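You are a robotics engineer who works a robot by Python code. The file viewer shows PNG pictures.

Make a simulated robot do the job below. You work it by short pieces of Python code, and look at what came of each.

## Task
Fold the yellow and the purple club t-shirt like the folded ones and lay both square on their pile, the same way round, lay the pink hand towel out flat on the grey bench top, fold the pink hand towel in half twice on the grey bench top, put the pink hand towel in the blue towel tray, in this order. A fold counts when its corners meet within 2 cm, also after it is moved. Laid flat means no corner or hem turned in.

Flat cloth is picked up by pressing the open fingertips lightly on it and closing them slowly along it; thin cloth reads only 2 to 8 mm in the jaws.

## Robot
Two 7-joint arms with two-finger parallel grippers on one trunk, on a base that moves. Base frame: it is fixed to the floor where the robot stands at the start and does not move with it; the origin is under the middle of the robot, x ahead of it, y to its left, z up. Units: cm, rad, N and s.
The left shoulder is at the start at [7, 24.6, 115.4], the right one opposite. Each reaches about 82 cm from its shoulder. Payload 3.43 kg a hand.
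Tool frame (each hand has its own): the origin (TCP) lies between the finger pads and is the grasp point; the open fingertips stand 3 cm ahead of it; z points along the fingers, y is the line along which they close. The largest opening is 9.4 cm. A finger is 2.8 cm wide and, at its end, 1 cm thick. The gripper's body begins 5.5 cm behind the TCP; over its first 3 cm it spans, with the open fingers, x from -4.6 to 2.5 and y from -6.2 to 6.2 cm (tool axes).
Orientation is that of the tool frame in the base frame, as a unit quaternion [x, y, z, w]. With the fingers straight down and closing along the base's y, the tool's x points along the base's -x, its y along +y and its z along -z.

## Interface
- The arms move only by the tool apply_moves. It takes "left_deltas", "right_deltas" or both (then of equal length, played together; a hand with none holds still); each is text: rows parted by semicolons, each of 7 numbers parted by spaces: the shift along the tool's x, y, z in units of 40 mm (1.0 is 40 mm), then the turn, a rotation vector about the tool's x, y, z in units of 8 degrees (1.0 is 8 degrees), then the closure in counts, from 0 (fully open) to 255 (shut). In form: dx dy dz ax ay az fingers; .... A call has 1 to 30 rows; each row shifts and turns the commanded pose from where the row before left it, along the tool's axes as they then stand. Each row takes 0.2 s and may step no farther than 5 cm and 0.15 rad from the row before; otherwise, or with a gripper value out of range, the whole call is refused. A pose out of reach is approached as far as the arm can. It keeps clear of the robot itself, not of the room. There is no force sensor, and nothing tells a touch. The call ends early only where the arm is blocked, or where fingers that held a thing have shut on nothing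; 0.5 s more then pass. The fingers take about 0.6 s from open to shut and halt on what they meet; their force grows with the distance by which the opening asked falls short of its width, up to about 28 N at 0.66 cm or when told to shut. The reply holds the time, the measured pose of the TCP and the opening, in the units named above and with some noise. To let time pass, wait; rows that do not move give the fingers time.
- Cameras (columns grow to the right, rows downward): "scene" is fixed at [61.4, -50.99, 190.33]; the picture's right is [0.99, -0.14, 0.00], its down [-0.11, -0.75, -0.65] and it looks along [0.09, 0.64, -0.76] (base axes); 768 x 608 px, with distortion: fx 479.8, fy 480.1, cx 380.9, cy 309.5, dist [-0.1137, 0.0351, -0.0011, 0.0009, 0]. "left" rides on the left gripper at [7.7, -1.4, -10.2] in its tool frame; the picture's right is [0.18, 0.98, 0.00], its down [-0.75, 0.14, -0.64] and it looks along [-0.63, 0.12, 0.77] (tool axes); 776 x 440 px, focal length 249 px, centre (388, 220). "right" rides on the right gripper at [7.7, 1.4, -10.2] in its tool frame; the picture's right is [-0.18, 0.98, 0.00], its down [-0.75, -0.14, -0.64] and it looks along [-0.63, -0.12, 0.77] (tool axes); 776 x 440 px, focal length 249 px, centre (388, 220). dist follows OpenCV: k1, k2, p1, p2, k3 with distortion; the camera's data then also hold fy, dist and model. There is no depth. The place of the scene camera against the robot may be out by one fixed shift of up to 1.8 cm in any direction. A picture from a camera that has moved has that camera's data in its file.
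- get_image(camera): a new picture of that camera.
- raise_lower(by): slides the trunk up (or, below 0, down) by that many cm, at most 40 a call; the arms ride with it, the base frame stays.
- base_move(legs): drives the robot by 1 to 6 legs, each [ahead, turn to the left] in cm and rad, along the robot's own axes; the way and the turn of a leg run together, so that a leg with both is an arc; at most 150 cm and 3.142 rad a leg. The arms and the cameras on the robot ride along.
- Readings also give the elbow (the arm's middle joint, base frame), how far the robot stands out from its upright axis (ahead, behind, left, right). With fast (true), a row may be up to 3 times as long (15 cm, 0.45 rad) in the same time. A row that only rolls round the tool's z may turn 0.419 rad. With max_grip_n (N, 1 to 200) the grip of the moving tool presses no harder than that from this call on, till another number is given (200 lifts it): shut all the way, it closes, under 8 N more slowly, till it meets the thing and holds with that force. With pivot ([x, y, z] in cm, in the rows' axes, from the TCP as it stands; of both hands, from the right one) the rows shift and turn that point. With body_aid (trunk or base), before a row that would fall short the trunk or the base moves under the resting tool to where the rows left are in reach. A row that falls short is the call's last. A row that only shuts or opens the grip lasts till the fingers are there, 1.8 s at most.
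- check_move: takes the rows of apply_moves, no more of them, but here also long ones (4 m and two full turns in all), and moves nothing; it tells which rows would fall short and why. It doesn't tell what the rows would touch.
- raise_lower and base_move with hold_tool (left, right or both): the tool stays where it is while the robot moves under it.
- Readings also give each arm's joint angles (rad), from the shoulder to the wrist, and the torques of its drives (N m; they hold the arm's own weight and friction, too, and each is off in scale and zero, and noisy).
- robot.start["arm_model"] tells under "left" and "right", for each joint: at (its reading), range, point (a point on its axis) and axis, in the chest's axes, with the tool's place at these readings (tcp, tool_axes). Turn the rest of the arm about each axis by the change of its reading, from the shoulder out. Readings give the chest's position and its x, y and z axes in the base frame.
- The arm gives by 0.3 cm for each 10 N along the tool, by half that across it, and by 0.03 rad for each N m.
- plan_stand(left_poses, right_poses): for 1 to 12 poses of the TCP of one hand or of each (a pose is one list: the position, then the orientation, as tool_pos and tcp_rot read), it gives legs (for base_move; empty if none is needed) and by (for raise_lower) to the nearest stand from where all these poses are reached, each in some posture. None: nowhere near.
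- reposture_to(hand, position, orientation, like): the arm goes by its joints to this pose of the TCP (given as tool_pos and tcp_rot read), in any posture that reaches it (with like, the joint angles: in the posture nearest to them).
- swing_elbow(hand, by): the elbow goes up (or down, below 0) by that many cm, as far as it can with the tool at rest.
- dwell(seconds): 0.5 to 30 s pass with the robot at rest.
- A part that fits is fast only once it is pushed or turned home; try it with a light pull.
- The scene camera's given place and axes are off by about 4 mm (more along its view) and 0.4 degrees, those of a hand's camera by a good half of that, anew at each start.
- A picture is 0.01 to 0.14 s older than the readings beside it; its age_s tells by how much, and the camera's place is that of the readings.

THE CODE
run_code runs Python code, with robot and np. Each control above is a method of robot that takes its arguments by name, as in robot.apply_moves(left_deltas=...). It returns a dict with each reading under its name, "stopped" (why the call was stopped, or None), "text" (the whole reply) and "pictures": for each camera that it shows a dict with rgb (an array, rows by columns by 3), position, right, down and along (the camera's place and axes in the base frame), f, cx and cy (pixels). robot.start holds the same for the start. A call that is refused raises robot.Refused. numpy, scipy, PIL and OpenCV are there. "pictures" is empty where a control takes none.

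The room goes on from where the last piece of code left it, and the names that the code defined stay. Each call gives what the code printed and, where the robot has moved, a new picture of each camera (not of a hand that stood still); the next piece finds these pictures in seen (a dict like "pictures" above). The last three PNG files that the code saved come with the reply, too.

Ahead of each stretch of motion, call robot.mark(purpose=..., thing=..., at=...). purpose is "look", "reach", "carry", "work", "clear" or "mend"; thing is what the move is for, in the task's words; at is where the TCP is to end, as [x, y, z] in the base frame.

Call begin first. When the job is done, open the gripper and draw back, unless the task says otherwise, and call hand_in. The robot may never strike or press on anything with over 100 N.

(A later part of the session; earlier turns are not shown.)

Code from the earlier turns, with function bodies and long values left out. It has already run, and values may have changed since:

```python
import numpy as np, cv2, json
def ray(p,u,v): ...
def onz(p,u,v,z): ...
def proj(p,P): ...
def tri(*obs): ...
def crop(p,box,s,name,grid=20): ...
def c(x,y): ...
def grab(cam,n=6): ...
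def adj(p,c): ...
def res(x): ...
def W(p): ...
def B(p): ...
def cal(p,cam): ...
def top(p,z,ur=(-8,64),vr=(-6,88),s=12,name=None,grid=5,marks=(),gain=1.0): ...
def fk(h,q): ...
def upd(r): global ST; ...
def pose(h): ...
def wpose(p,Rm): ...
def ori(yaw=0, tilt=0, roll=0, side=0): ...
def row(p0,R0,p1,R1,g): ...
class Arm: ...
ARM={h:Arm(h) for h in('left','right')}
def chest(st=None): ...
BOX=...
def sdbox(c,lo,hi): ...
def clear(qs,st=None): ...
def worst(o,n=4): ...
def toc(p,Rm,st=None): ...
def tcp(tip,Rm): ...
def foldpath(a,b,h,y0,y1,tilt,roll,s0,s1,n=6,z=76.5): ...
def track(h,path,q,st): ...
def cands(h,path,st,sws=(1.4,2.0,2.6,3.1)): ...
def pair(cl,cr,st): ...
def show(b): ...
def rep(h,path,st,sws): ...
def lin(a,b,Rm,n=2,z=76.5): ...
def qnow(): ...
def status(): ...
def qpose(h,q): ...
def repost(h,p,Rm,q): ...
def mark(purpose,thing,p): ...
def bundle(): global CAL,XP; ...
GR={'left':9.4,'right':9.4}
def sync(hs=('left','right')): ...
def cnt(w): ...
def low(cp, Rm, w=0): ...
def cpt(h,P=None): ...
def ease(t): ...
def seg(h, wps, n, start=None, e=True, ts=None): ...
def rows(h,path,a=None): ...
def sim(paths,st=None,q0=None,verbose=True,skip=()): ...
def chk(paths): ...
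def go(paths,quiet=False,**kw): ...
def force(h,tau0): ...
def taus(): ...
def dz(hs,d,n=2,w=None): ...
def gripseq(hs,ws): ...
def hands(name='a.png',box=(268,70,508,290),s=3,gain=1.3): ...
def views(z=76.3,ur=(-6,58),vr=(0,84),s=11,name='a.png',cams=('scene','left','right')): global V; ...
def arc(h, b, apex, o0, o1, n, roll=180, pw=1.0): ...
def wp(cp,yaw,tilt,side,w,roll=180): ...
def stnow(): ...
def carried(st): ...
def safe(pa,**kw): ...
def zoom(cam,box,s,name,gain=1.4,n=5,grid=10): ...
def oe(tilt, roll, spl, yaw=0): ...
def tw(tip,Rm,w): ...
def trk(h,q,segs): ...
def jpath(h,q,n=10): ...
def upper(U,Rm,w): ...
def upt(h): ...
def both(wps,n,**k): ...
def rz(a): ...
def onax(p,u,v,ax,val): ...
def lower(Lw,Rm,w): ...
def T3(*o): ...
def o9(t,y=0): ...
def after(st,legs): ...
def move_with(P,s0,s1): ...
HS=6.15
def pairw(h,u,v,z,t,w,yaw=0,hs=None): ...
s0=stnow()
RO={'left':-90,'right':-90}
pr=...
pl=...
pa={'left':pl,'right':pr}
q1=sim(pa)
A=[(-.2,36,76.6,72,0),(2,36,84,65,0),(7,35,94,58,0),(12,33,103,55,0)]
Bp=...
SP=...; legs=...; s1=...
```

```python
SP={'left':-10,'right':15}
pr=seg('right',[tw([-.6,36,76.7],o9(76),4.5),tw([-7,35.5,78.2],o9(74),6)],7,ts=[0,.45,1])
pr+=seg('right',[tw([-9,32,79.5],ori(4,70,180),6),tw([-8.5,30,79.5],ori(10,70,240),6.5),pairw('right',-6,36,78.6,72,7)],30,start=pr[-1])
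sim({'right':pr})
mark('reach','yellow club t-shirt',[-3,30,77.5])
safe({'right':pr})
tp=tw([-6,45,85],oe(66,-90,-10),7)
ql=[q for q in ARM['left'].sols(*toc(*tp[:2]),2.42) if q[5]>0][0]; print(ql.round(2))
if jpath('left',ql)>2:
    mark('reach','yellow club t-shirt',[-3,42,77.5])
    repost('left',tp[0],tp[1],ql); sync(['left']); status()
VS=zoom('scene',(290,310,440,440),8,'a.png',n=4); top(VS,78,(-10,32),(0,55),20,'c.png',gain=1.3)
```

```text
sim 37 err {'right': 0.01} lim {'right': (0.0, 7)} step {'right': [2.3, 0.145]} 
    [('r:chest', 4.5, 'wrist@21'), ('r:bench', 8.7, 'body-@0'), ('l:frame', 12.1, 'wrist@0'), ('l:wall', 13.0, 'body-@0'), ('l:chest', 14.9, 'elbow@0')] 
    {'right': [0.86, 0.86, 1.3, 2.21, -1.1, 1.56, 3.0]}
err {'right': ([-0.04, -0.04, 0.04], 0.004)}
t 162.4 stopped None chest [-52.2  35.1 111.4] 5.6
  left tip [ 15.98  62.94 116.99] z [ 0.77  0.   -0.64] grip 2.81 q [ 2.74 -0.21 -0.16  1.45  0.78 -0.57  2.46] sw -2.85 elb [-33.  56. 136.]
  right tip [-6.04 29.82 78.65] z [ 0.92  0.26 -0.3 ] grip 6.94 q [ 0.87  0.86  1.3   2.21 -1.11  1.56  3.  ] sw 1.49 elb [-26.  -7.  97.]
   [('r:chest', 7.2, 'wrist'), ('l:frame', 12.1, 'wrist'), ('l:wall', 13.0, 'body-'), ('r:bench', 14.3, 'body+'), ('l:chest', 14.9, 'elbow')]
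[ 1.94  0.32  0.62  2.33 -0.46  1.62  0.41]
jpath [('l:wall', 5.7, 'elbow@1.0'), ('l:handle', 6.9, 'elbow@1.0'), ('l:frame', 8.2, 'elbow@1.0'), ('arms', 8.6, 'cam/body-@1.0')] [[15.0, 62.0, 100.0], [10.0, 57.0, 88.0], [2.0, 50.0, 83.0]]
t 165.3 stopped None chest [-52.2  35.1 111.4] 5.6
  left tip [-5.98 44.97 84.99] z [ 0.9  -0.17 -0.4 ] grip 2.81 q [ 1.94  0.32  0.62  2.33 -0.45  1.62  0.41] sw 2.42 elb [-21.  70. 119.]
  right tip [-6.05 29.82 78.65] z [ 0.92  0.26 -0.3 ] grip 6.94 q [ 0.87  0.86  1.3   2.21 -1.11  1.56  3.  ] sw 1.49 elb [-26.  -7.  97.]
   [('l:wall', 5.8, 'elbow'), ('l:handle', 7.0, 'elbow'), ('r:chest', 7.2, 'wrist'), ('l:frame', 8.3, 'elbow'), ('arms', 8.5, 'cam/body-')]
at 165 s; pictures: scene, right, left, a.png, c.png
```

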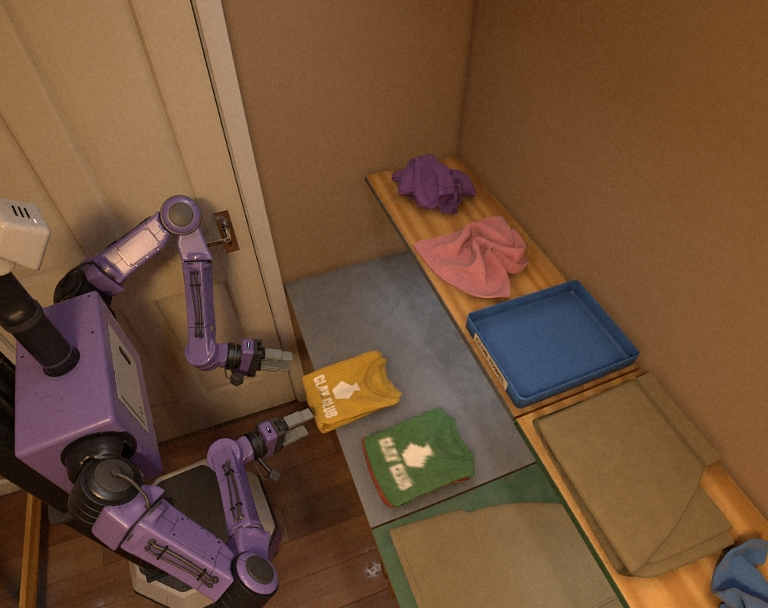

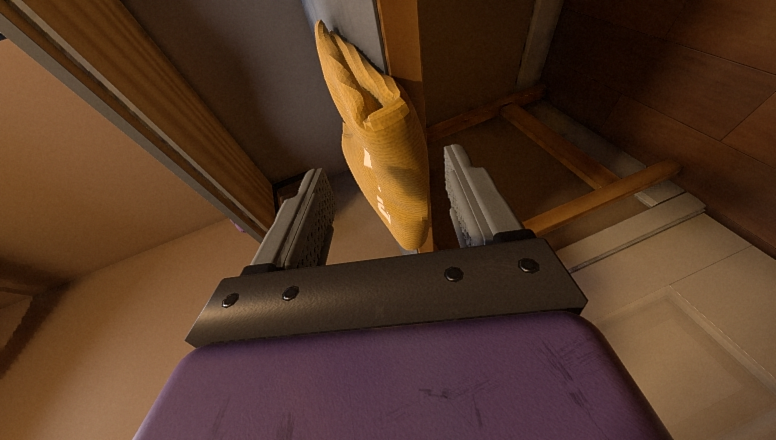

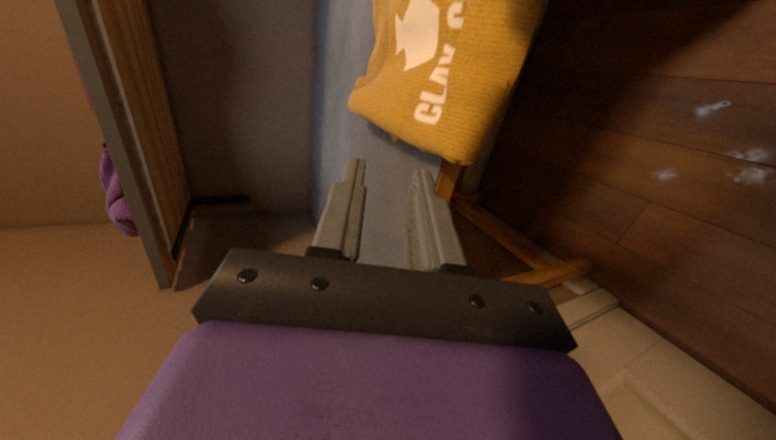

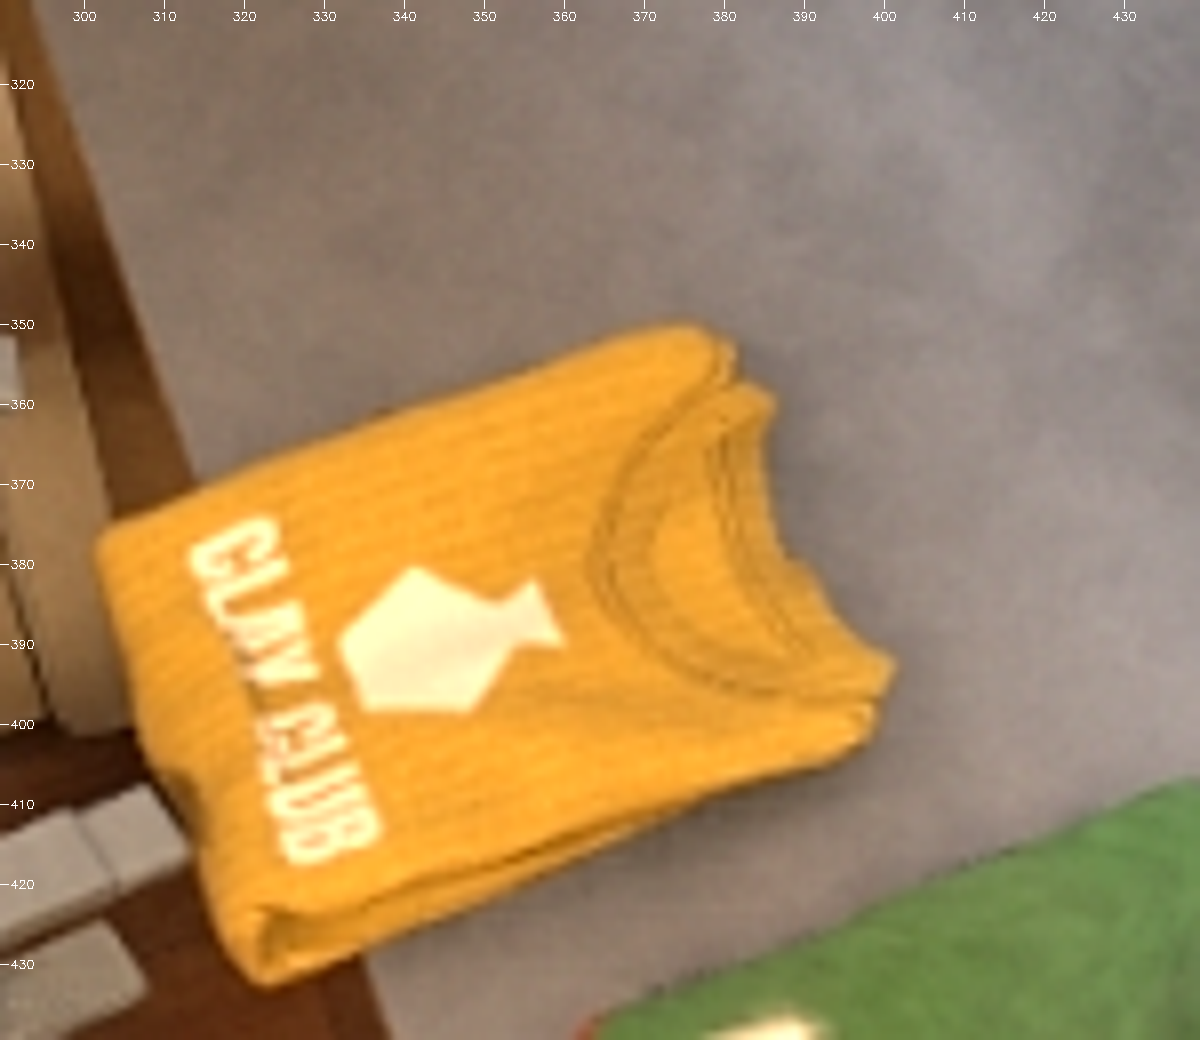

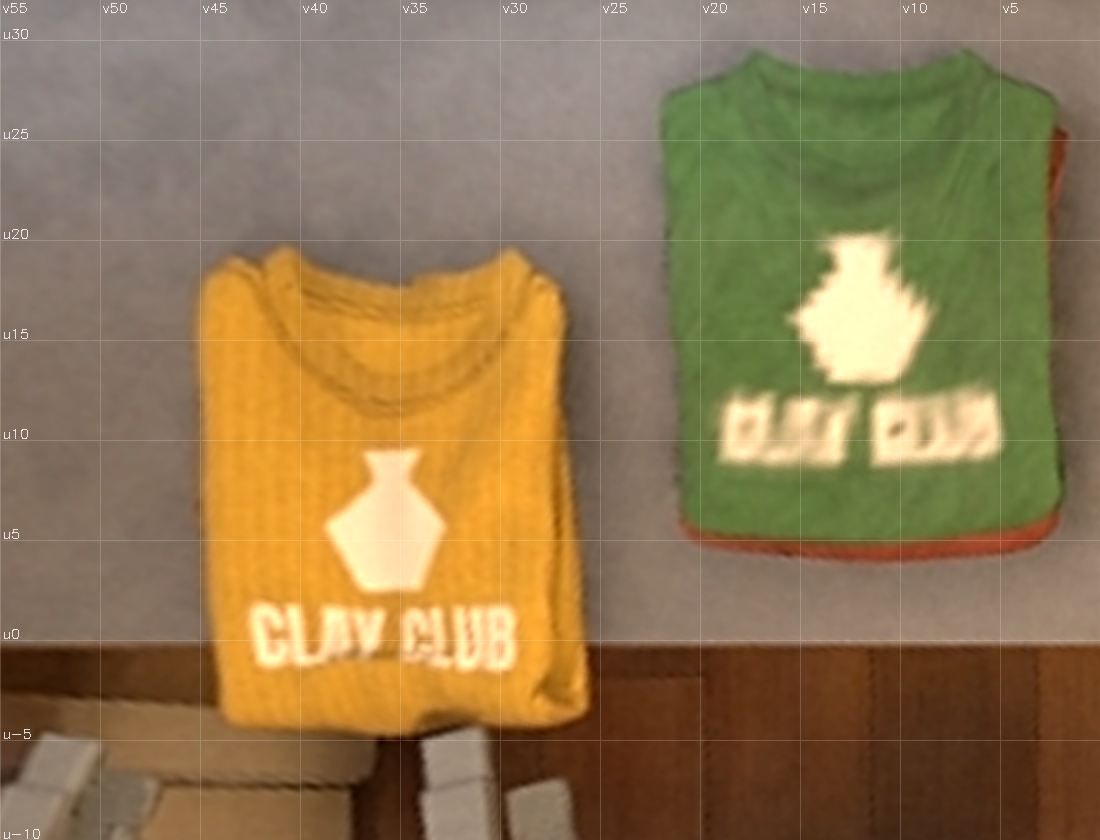

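```python
GV={'left':41.8,'right':29.5}; Rg={h:oe(72,-90,SP[h]) for h in ARM}
pa={'left':seg('left',[lower([-7,42.3,75.6],Rg['left'],7),lower([-4,41.9,74.1],Rg['left'],7),lower([-0.7,41.8,73.6],Rg['left'],7)],12),
    'right':seg('right',[lower([-4,29.5,74.1],Rg['right'],7),lower([-0.75,29.5,73.6],Rg['right'],7)],12)}
sim(pa)
if safe(pa,quiet=True):
    hands(box=(200,40,560,260),s=2)
    pa={h:seg(h,[lower([-0.7,GV[h],75.2],Rg[h],4.2),lower([-0.65,GV[h],76.1],Rg[h],1.3)],8,e=False) for h in ARM}
    for h in pa: pa[h]+=[(pa[h][-1][0]+np.array([0,0,.15*i]),Rg[h],0) for i in(1,2,3)]
    safe(pa); hands('b.png',box=(200,40,560,260),s=2)
```

```text
sim 12 err {'left': 0.01, 'right': 0.01} lim {'left': (0.2, 4), 'right': (0.0, 7)} step {'left': [1.8, 0.021], 'right': [0.7, 0]} 
    [('arms', 2.6, 'cam/box@10'), ('l:handle', 5.0, 'elbow@11'), ('l:wall', 6.4, 'elbow@0'), ('l:bench', 7.5, 'body+@11'), ('r:chest', 7.5, 'wrist@0')] 
    {'left': [1.64, 0.12, 0.59, 1.88, -0.58, 1.6, 0.49], 'right': [0.6, 0.84, 1.69, 2.03, -0.98, 1.22, 3.0]}
err {'left': ([-0.01, 0.05, -0.01], 0.007), 'right': ([0.02, -0.03, 0.04], 0.004)}
t 170.9 stopped None chest [-52.2  35.1 111.4] 5.6
  left tip [-0.46 41.84 77.16] z [ 0.94 -0.18 -0.3 ] grip 1.15 q [ 1.66  0.11  0.58  1.91 -0.59  1.64  0.49] sw 2.47 elb [-19.  65. 111.]
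  right tip [-0.43 29.48 77.21] z [ 0.92  0.26 -0.3 ] grip 1.11 q [ 0.62  0.85  1.66  2.05 -1.    1.25  3.  ] sw 1.33 elb [-28.  -7.  94.]
   [('arms', 2.7, 'cam/box'), ('l:handle', 5.3, 'elbow'), ('l:bench', 8.3, 'body+'), ('r:bench', 8.6, 'body+'), ('l:frame', 11.3, 'elbow')]
at 171 s; pictures: scene, right, left, a.png, b.png
```

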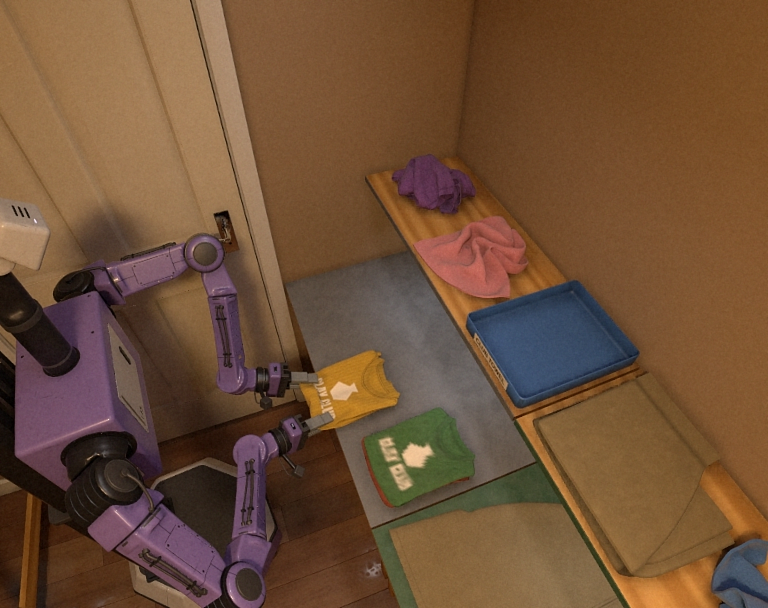

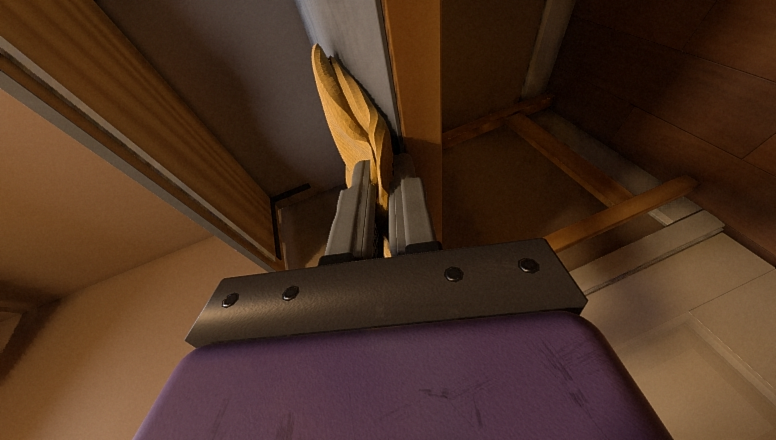

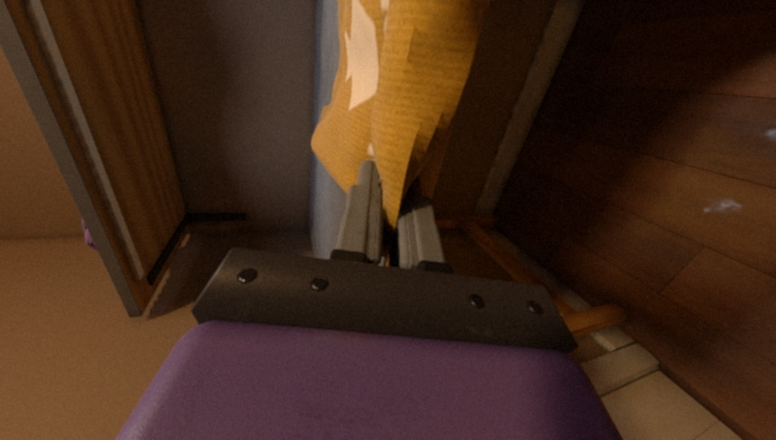

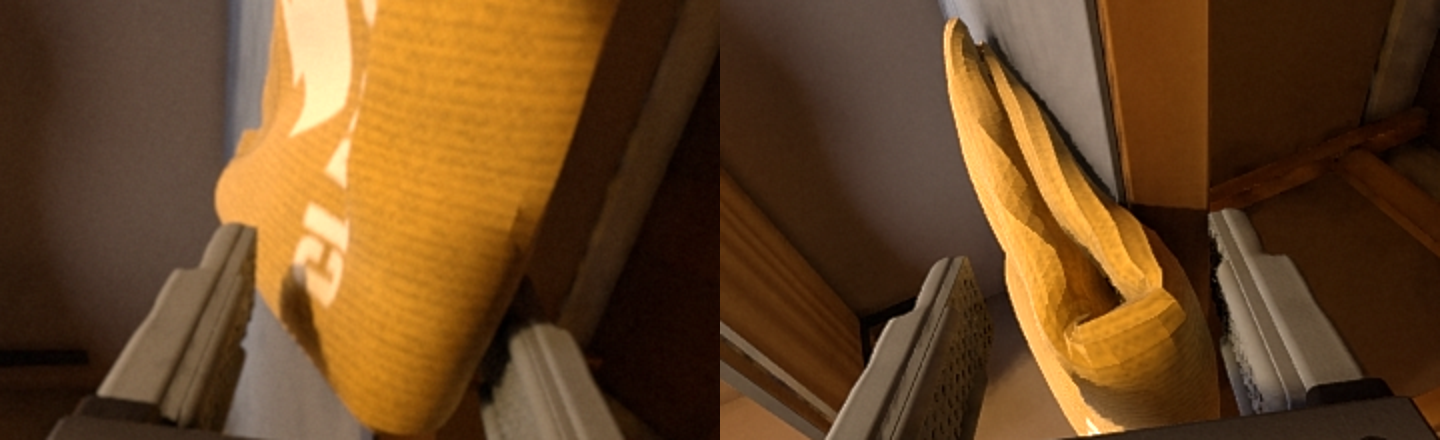

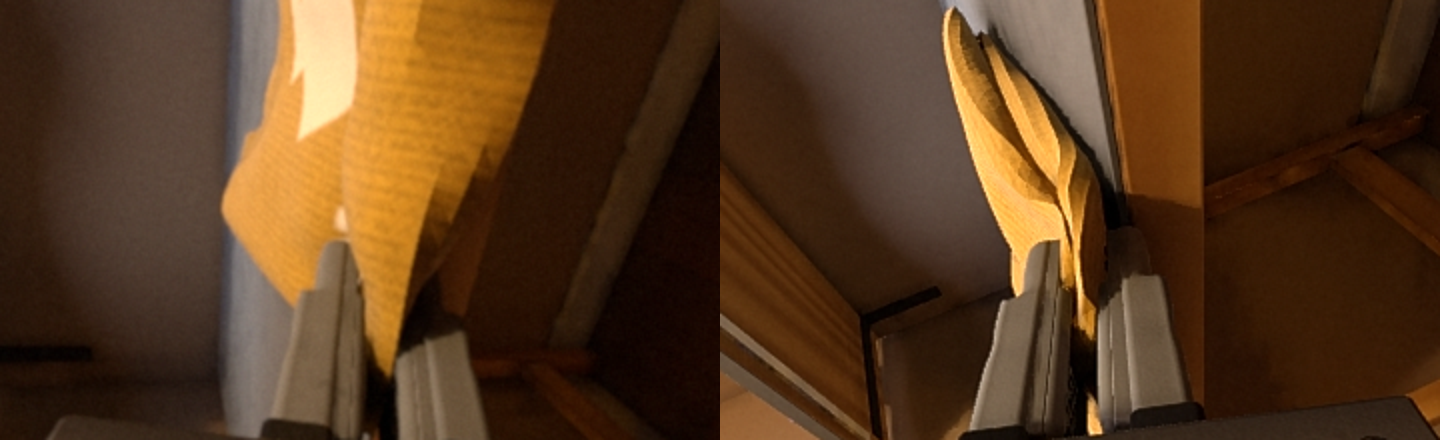

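```python
HS=6.15
A=[(2,35.65,84,65,0),(7,35.3,94,58,0),(12,34,102,55,0)]
pa={h:seg(h,[pairw(h,*x) for x in A],20) for h in ARM}; sim(pa)
mark('carry','yellow club t-shirt',[5.5,5.5,82])
if safe(pa):
    upd(robot.base_move(legs=[[5,np.radians(-22)]])); upd(robot.dwell(seconds=0.5)); sync(); status()
    pa={h:seg(h,[pairw(h,20,11.6,102,55,0,-3),pairw(h,26,11.6,101.5,57,0,1)],14) for h in ARM}; sim(pa)
    safe(pa); upd(robot.dwell(seconds=0.5))
VS=zoom('scene',(340,350,540,530),6,'a.png',n=4)
```

```text
sim 20 err {'left': 0, 'right': 0.01} lim {'left': (0.47, 4), 'right': (0.02, 7)} step {'left': [1.9, 0.024], 'right': [1.9, 0.024]} 
    [('arms', 2.6, 'cam/box@6'), ('l:handle', 5.2, 'elbow@1'), ('l:wall', 5.4, 'elbow@12'), ('l:bench', 8.3, 'body+@1'), ('r:bench', 8.5, 'body+@1')] 
    {'left': [2.21, 0.3, 0.94, 1.73, 0.81, 0.82, -0.12], 'right': [1.25, 0.85, 2.01, 1.99, 0.31, 1.39, 2.27]}
err {'left': ([0.02, 0.05, 0.07], 0.003), 'right': ([0.03, -0.04, 0.11], 0.007)}
t 175.5 stopped None chest [-52.2  35.1 111.3] 5.6
  left tip [ 12.02  40.19 102.06] z [ 0.81 -0.18 -0.57] grip 1.13 q [ 2.22  0.3   0.93  1.74  0.82  0.81 -0.11] sw 2.43 elb [-25.  69. 127.]
  right tip [ 12.03  27.82 102.11] z [ 0.79  0.26 -0.55] grip 1.11 q [1.27 0.86 1.99 1.99 0.32 1.38 2.28] sw 1.36 elb [-21.  -7. 106.]
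   [('arms', 2.8, 'cam/box'), ('l:wall', 7.3, 'elbow'), ('l:frame', 11.7, 'elbow'), ('l:handle', 13.2, 'ua2'), ('r:shelf', 18.3, 'f-')]
t 178.2 stopped None chest [-47.2  34.7 111.3] -16.1
  left tip [ 14.23  15.77 102.03] z [ 0.69 -0.46 -0.57] grip 1.13 q [ 2.22  0.3   0.93  1.74  0.82  0.81 -0.11] sw 2.43 elb [ -9.  56. 127.]
  right tip [  9.69   4.19 102.09] z [ 0.83 -0.05 -0.55] grip 1.09 q [1.27 0.86 1.99 2.   0.31 1.39 2.28] sw 1.37 elb [-33. -16. 106.]
   [('arms', 2.7, 'cam/box'), ('l:handle', 14.6, 'sh'), ('l:shelf', 15.6, 'f-'), ('l:tray', 16.6, 'f-'), ('l:frame', 18.3, 'elbow')]
sim 14 err {'left': 0.01, 'right': 0} lim {'left': (0.48, 2), 'right': (0.5, 3)} step {'left': [1.2, 0.05], 'right': [1.6, 0.046]} 
    [('arms', 2.6, 'cam/box@7'), ('r:shelf', 4.4, 'f-@13'), ('l:shelf', 4.8, 'f-@13'), ('r:tray', 5.7, 'f-@13'), ('l:tray', 6.0, 'f-@13')] 
    {'left': [2.07, 0.08, 0.87, 1.24, 0.91, 0.99, -0.15], 'right': [1.34, 0.41, 2.06, 1.08, 0.98, 0.92, 1.44]}
err {'left': ([-0.04, 0.0, -0.02], 0.003), 'right': ([0.02, -0.01, 0.06], 0.004)}
t 182.0 stopped None chest [-47.2  34.7 111.3] -16.1
  left tip [ 25.85  17.74 101.48] z [ 0.83 -0.16 -0.54] grip 1.13 q [ 2.07  0.08  0.87  1.24  0.91  0.99 -0.14] sw 2.5 elb [ -8.  49. 124.]
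  right tip [ 26.13   5.44 101.57] z [ 0.81  0.27 -0.52] grip 1.09 q [1.34 0.42 2.05 1.09 0.99 0.92 1.45] sw 1.17 elb [-24.  -7. 106.]
   [('arms', 2.6, 'cam/box'), ('r:shelf', 4.5, 'f-'), ('l:shelf', 4.8, 'f-'), ('r:tray', 5.7, 'f-'), ('l:tray', 6.1, 'f-')]
at 183 s; pictures: scene, right, left, a.png
```

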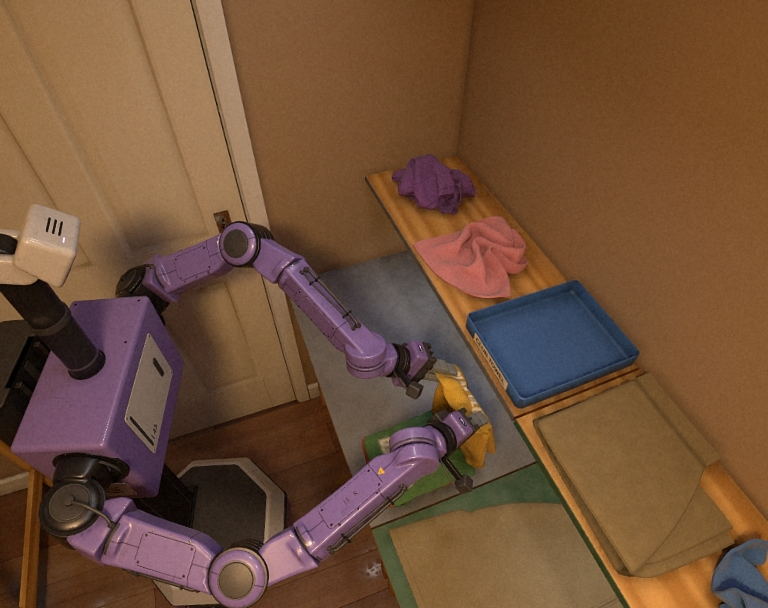

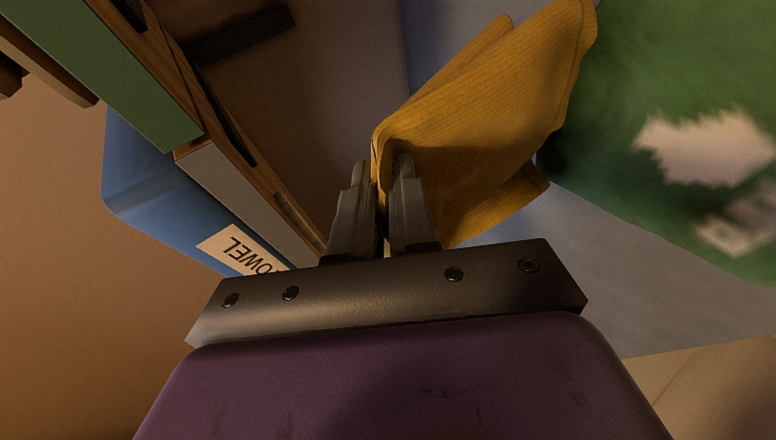

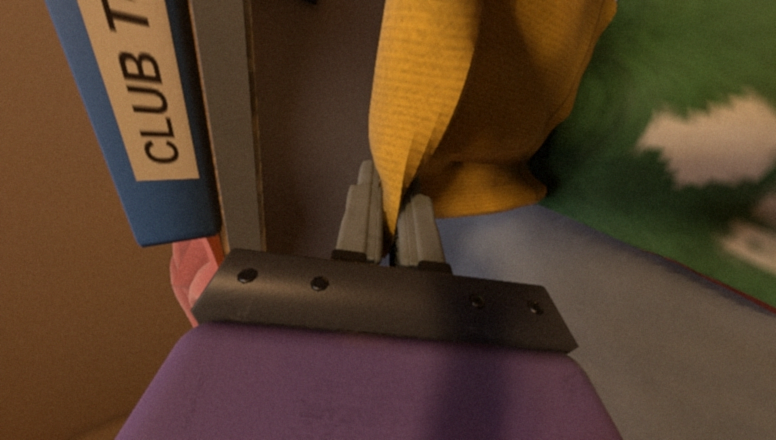

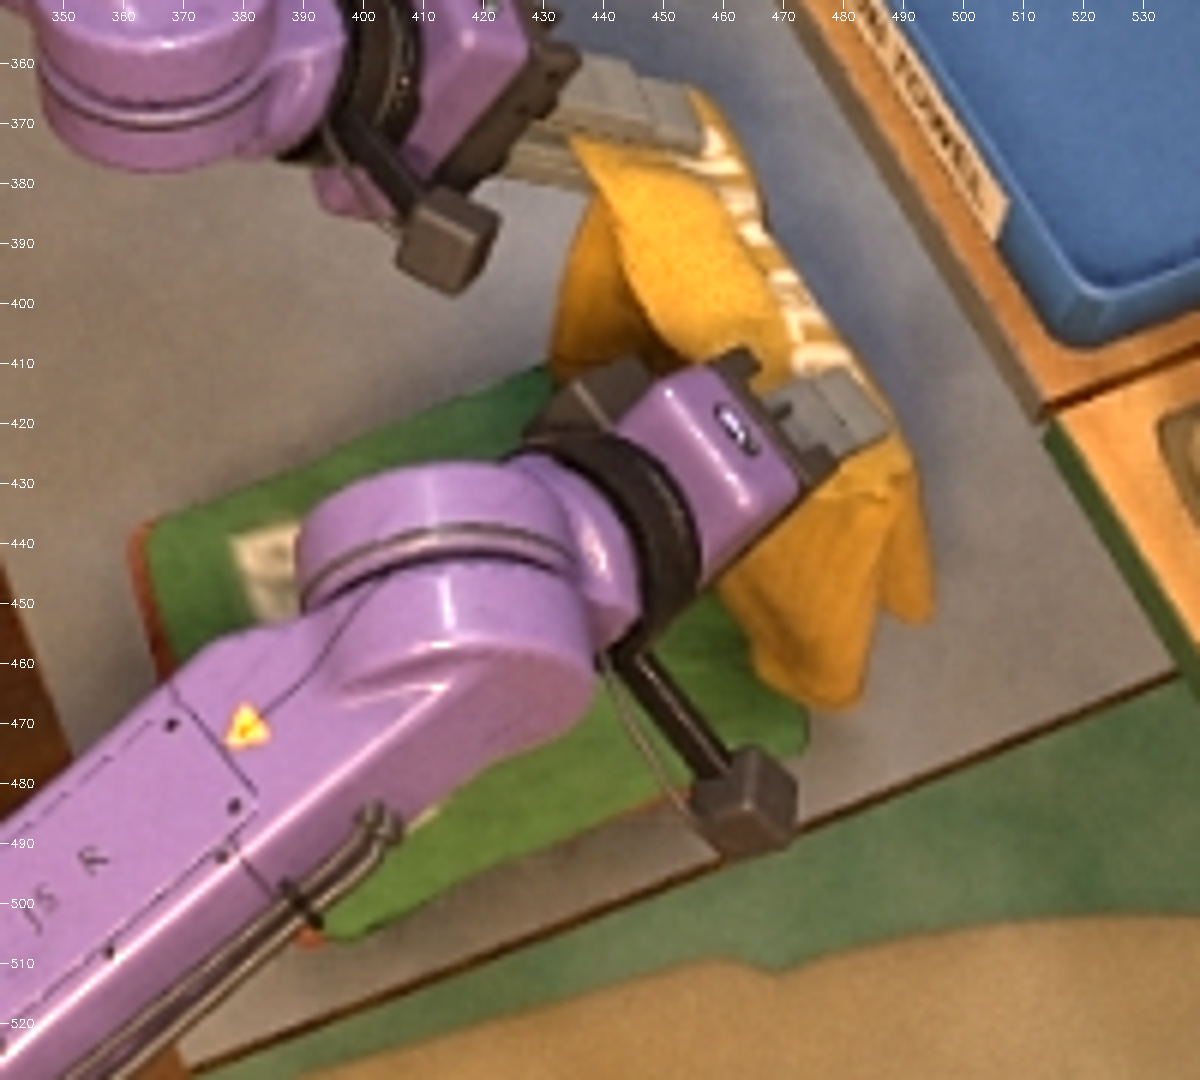

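```python
pa={h:seg(h,[pairw(h,28.6,11.6,100.8,58,0,1),pairw(h,28.7,11.6,98.8,58,0,1)],6) for h in ARM}
for h in ARM: pa[h]+=seg(h,[pairw(h,*x) for x in [(25,11.55,96.3,56,0,1),(19.5,11.45,92.3,56,0,1),(13.8,11.35,87,60,0,1),(10.2,11.3,83,68,0,1),(9.2,11.3,81.8,72,0,1)]],22,start=pa[h][-1])
sim(pa); safe(pa)
VS=zoom('scene',(340,370,510,530),7,'a.png',n=4); top(VS,81,(-2,36),(-4,30),28,name='b.png',gain=1.3)
```

```text
sim 28 err {'left': 0.01, 'right': 0.01} lim {'left': (0.08, 2), 'right': (0.27, 3)} step {'left': [1.8, 0.031], 'right': [1.8, 0.031]} 
    [('r:shelf', 2.2, 'f-@2'), ('l:shelf', 2.5, 'f-@2'), ('arms', 2.6, 'cam/box@14'), ('r:pile', 3.4, 'body+@27'), ('l:bench', 3.4, 'body+@27')] 
    {'left': [1.87, -0.32, 0.56, 1.61, 0.22, 1.55, 0.63], 'right': [0.45, 0.81, 2.3, 1.77, 0.27, 0.31, 2.11]}
err {'left': ([-0.02, -0.06, 0.02], 0.005), 'right': ([0.04, -0.01, 0.02], 0.005)}
t 189.2 stopped None chest [-47.2  34.7 111.4] -16.1
  left tip [ 9.08 17.37 81.82] z [ 0.94 -0.16 -0.3 ] grip 1.12 q [ 1.81 -0.24  0.62  1.61  0.11  1.62  0.54] sw 2.7 elb [-10.  41. 116.]
  right tip [ 9.35  5.13 81.84] z [ 0.92  0.27 -0.29] grip 1.09 q [0.44 0.8  2.31 1.76 0.27 0.31 2.1 ] sw 1.08 elb [-42. -12.  92.]
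   [('arms', 2.6, 'cam/box'), ('r:pile', 3.3, 'body+'), ('l:bench', 3.4, 'body+'), ('l:pile', 3.4, 'body+'), ('r:bench', 3.4, 'body+')]
at 190 s; pictures: scene, right, left, a.png, b.png
```

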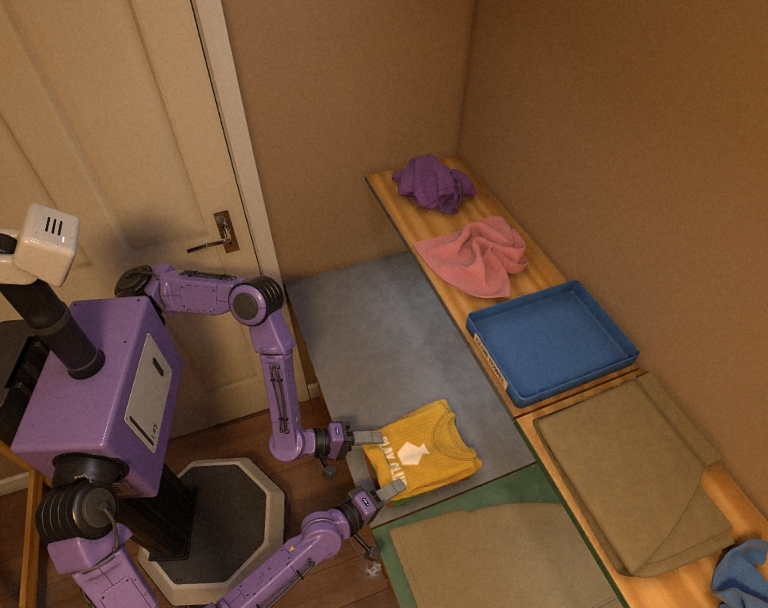

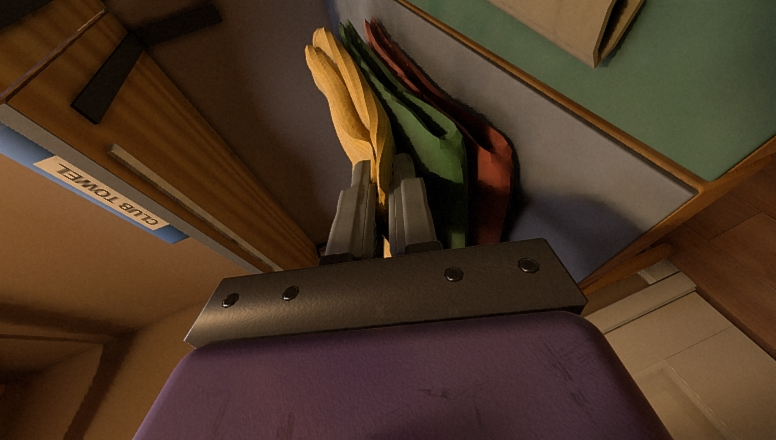

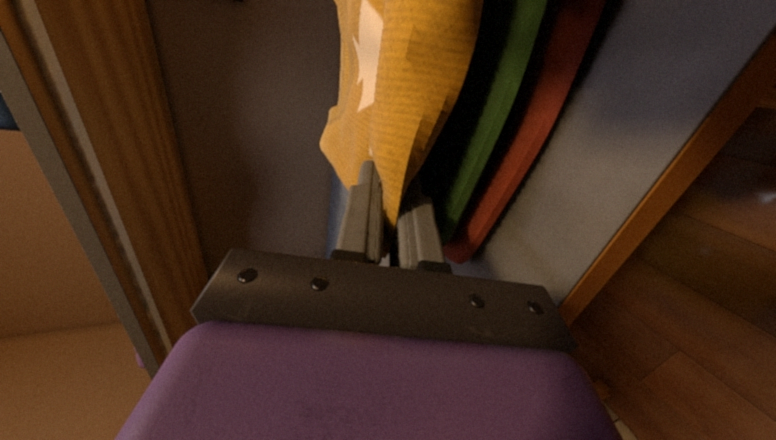

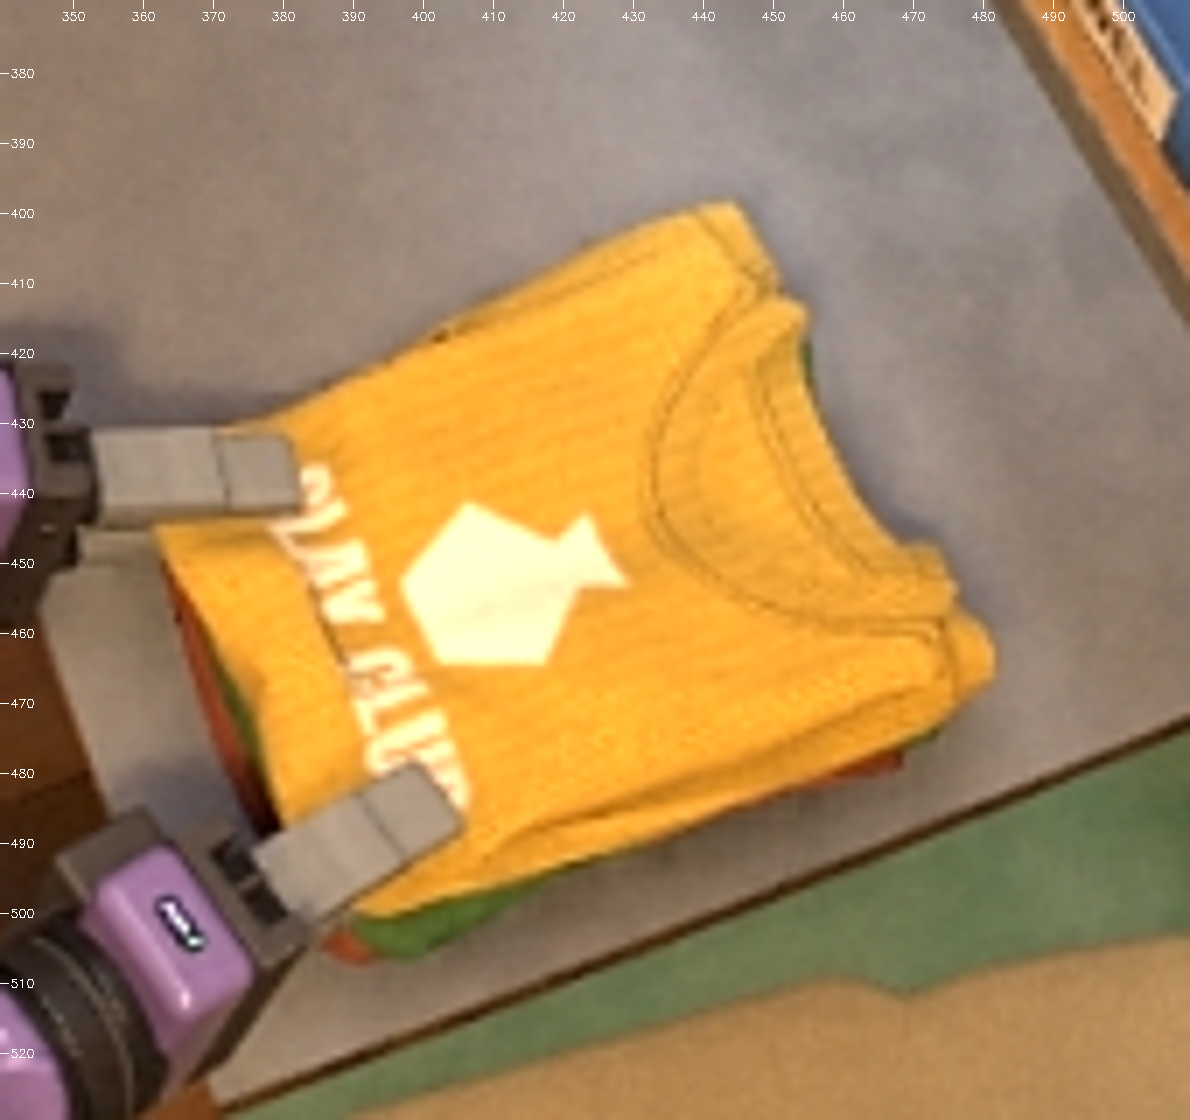

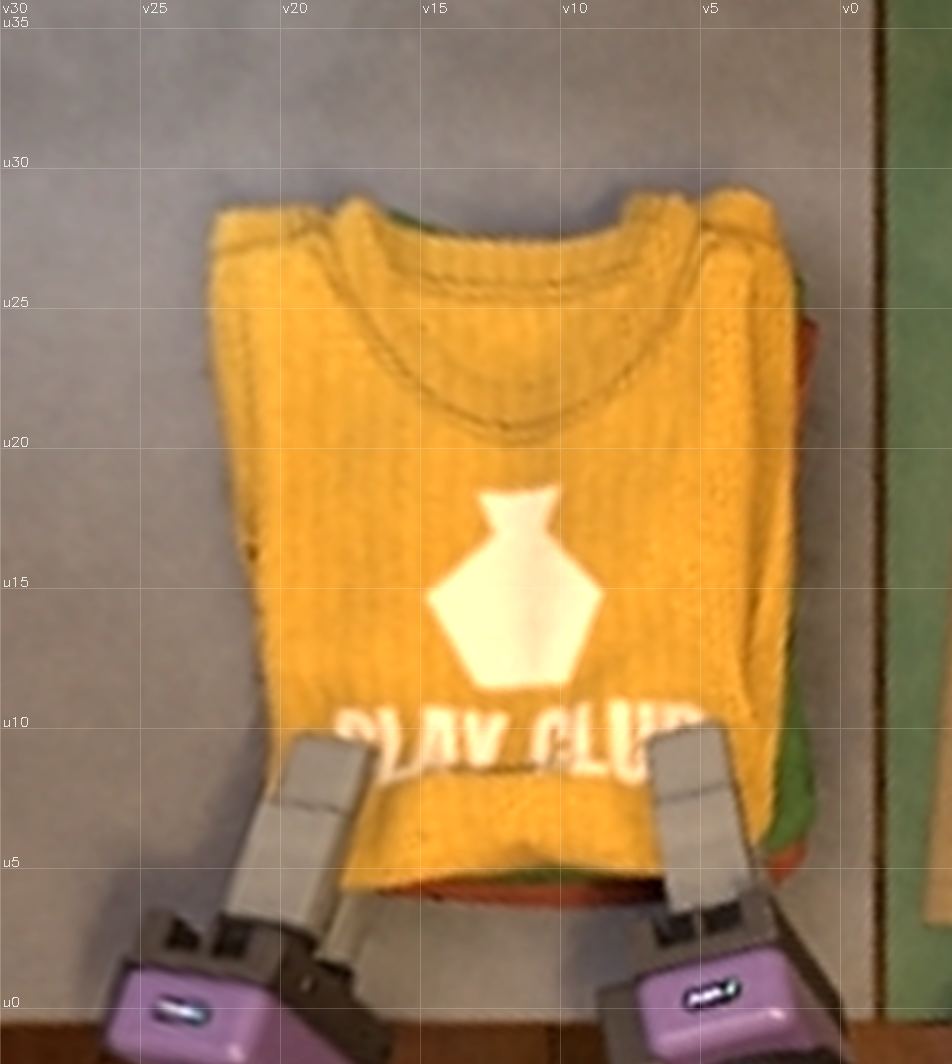

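```python
status()
print(pose('left'),pose('right'))
print(GR, SP, RO)
import inspect
```

```text
t 189.2 stopped None chest [-47.2  34.7 111.4] -16.1
  left tip [ 9.08 17.37 81.82] z [ 0.94 -0.16 -0.3 ] grip 1.12 q [ 1.81 -0.24  0.62  1.61  0.11  1.62  0.54] sw 2.7 elb [-10.  41. 116.]
  right tip [ 9.35  5.13 81.84] z [ 0.92  0.27 -0.29] grip 1.09 q [0.44 0.8  2.31 1.76 0.27 0.31 2.1 ] sw 1.08 elb [-42. -12.  92.]
   [('arms', 2.6, 'cam/box'), ('r:pile', 3.3, 'body+'), ('l:bench', 3.4, 'body+'), ('l:pile', 3.4, 'body+'), ('r:bench', 3.4, 'body+')]
(array([ 6.25760718, 17.85814203, 82.73      ]), array([[-0.15159955, -0.30732433,  0.93945161],
       [-0.98688555, -0.00625529, -0.16130028],
       [ 0.05544805, -0.95158427, -0.30234564]])) (array([ 6.60404614,  4.31667681, 82.72      ]), array([[ 0.26034457, -0.30512623,  0.91603422],
       [-0.96230646, -0.00471008,  0.27192663],
       [-0.07865735, -0.95230027, -0.29485119]]))
{'left': np.float64(0.0), 'right': np.float64(0.0)} {'left': -10, 'right': 15} {'left': -90, 'right': -90}
at 190 s; pictures: none, as the robot has not moved
```

```python
p=zoom('scene',(150,100,700,560),2,'a.png',gain=1.1)
hands('b.png',box=(168,20,608,400),s=2)
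_=top(p,82,(-10,35),(-8,32),22,'c.png',gain=1.2)
print(BOX)
```

```text
{'bench': ([0, -200, 71], [60, 82, 75.9]), 'shelf': ([29, -200, 107.6], [60, 82, 109.8]), 'wall': ([-200, 82.4, 0], [100, 120, 300]), 'frame': ([-11, 80.5, 0], [-2, 90, 300]), 'handle': ([-26, 75.5, 97], [-9, 90, 107]), 'back': ([58.4, -200, 0], [90, 100, 300]), 'pile': ([4, 1.5, 70], [29, 21, 79.3]), 'tray': ([30, 1, 109], [58, 23, 114.5])}
at 196 s; pictures: a.png, b.png, c.png
```

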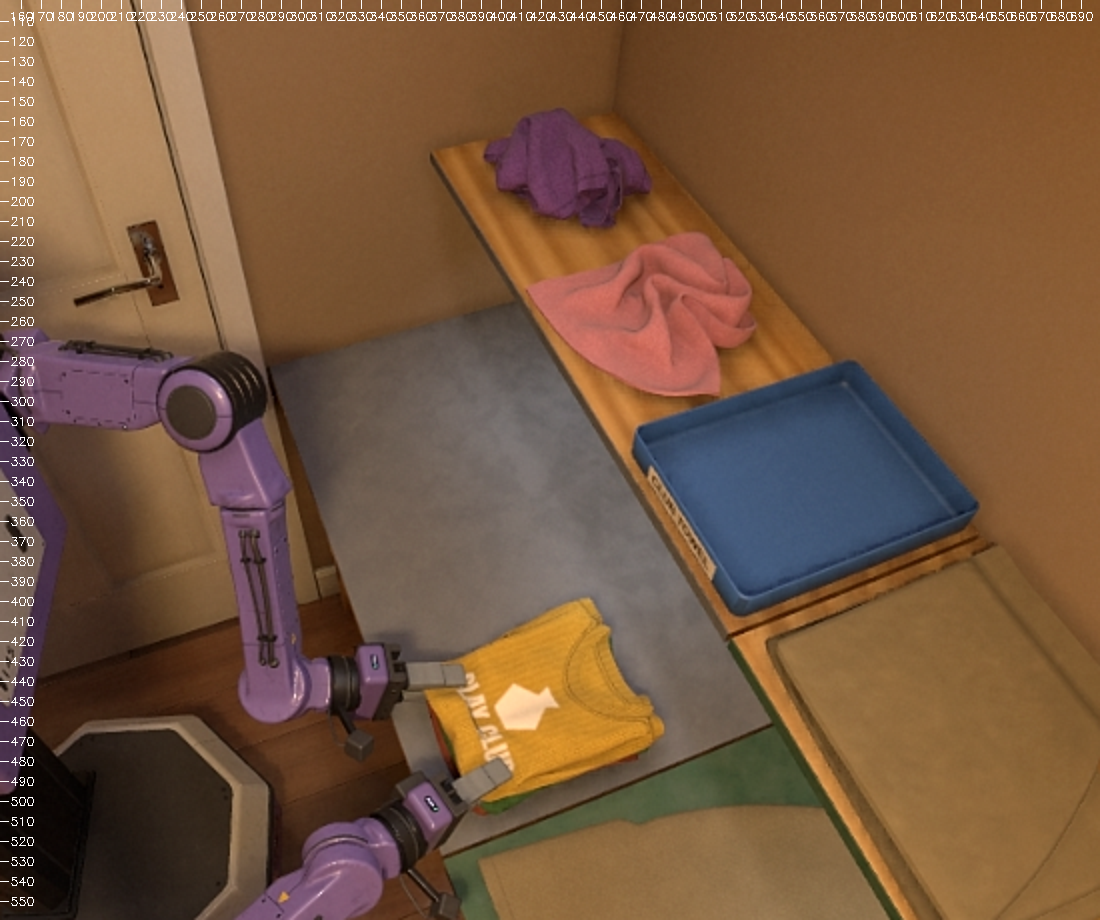

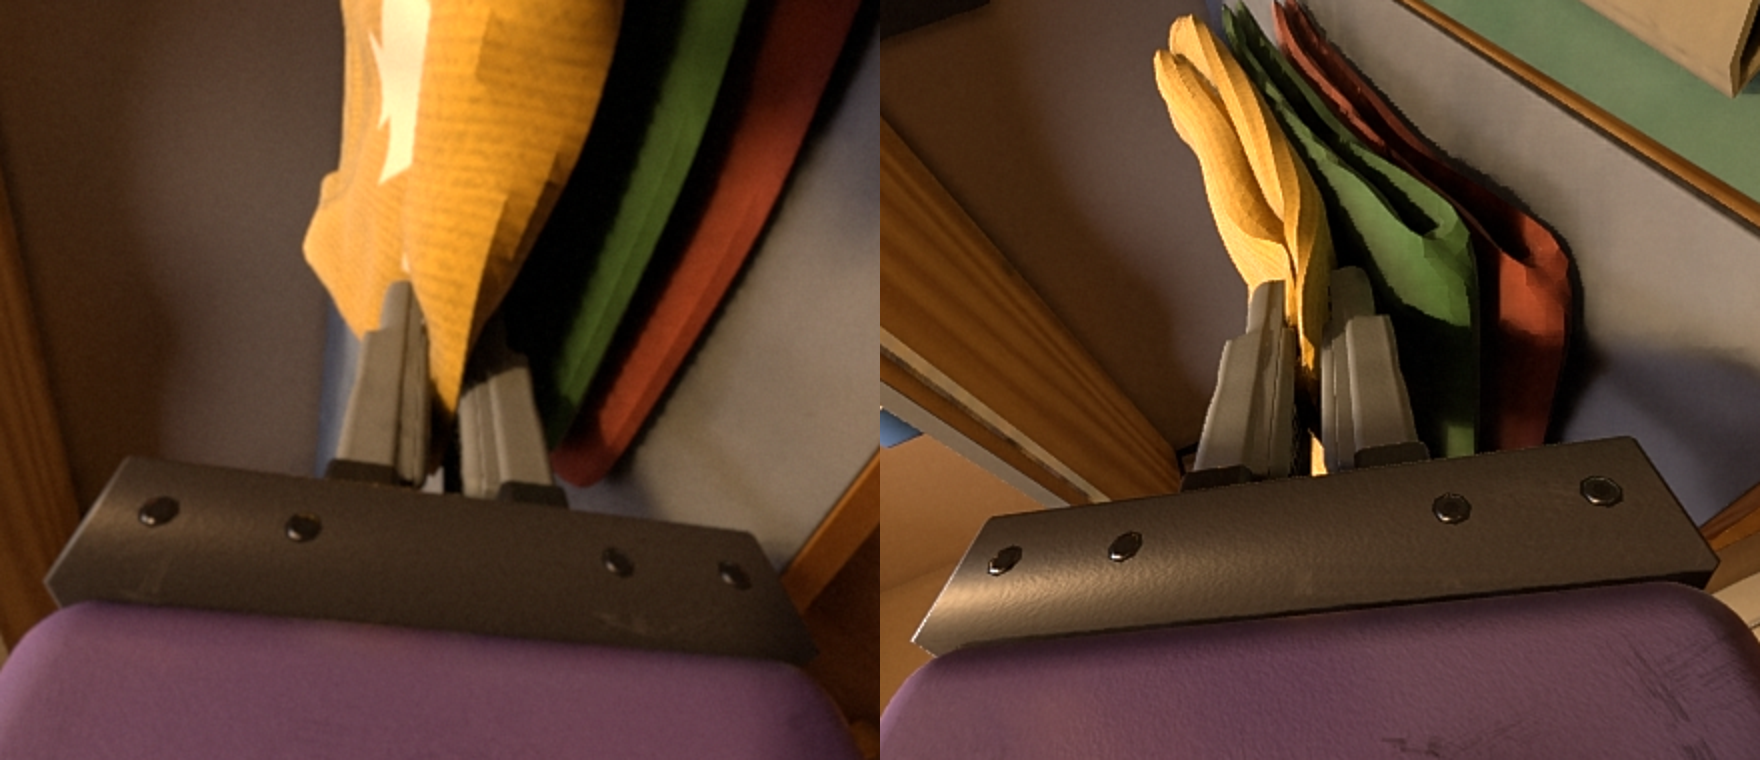

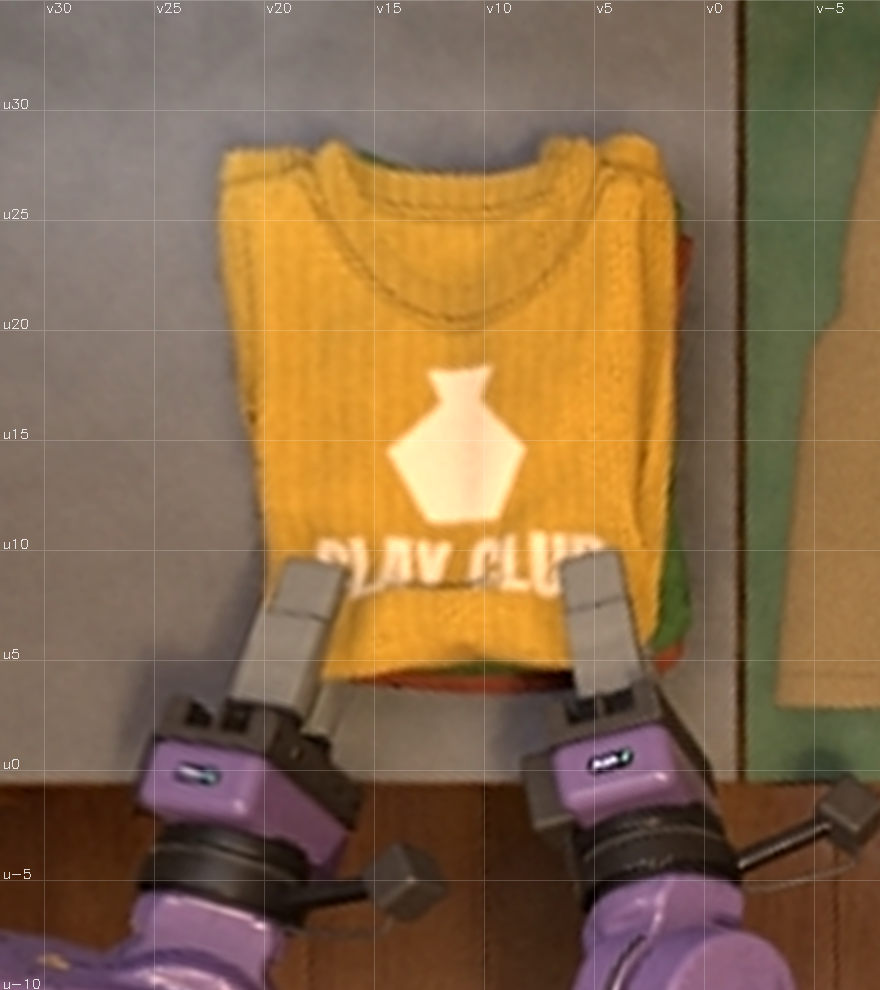

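```python
p1={h:seg(h,[pairw(h,9.1,11.3,81.9,72,2.8,1)],3) for h in ARM}
p2={h:seg(h,[pairw(h,5.5,11.3,82.0,72,3.2,1),pairw(h,1.0,11.3,82.2,72,3.6,1)],9,start=p1[h][-1]) for h in ARM}
pa={h:p1[h]+p2[h] for h in ARM}
sim(pa)
mark('clear','yellow club t-shirt',pa['right'][-1][0])
safe(pa)
p=zoom('scene',(320,370,520,530),5,'a.png',gain=1.1)
hands('b.png',box=(168,20,608,400),s=2)
_=top(p,82,(-10,35),(-8,32),22,'c.png',gain=1.2)
```

```text
sim 12 err {'left': 0.01, 'right': 0.01} lim {'left': (0.04, 2), 'right': (0.02, 3)} step {'left': [1.2, 0], 'right': [1.2, 0]} 
    [('arms', 2.6, 'cam/box@2'), ('l:bench', 3.4, 'body+@0'), ('r:pile', 3.4, 'body+@0'), ('r:bench', 3.4, 'body+@0'), ('l:pile', 3.4, 'body+@0')] 
    {'left': [1.87, -0.36, 0.68, 1.77, 0.14, 1.84, 0.54], 'right': [0.08, 0.94, 2.54, 2.05, 0.12, 0.32, 2.19]}
err {'left': ([0.14, 0.02, 0.23], 0.015), 'right': ([0.09, 0.03, 0.16], 0.008)}
t 199.6 stopped None chest [-47.3  34.7 111.4] -16.1
  left tip [ 1.04 17.47 82.47] z [ 0.94 -0.16 -0.29] grip 3.57 q [ 1.76 -0.24  0.75  1.77 -0.07  1.97  0.36] sw 2.55 elb [-10.  40. 114.]
  right tip [ 1.21  5.17 82.39] z [ 0.92  0.27 -0.29] grip 3.44 q [0.12 0.97 2.5  2.05 0.02 0.31 2.33] sw 1.12 elb [-49. -14.  94.]
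   [('arms', 2.6, 'cam/box'), ('l:bench', 8.9, 'body+'), ('r:bench', 8.9, 'body+'), ('r:pile', 11.2, 'body+'), ('l:pile', 11.2, 'body+')]
at 200 s; pictures: scene, right, left, a.png, b.png, c.png
```

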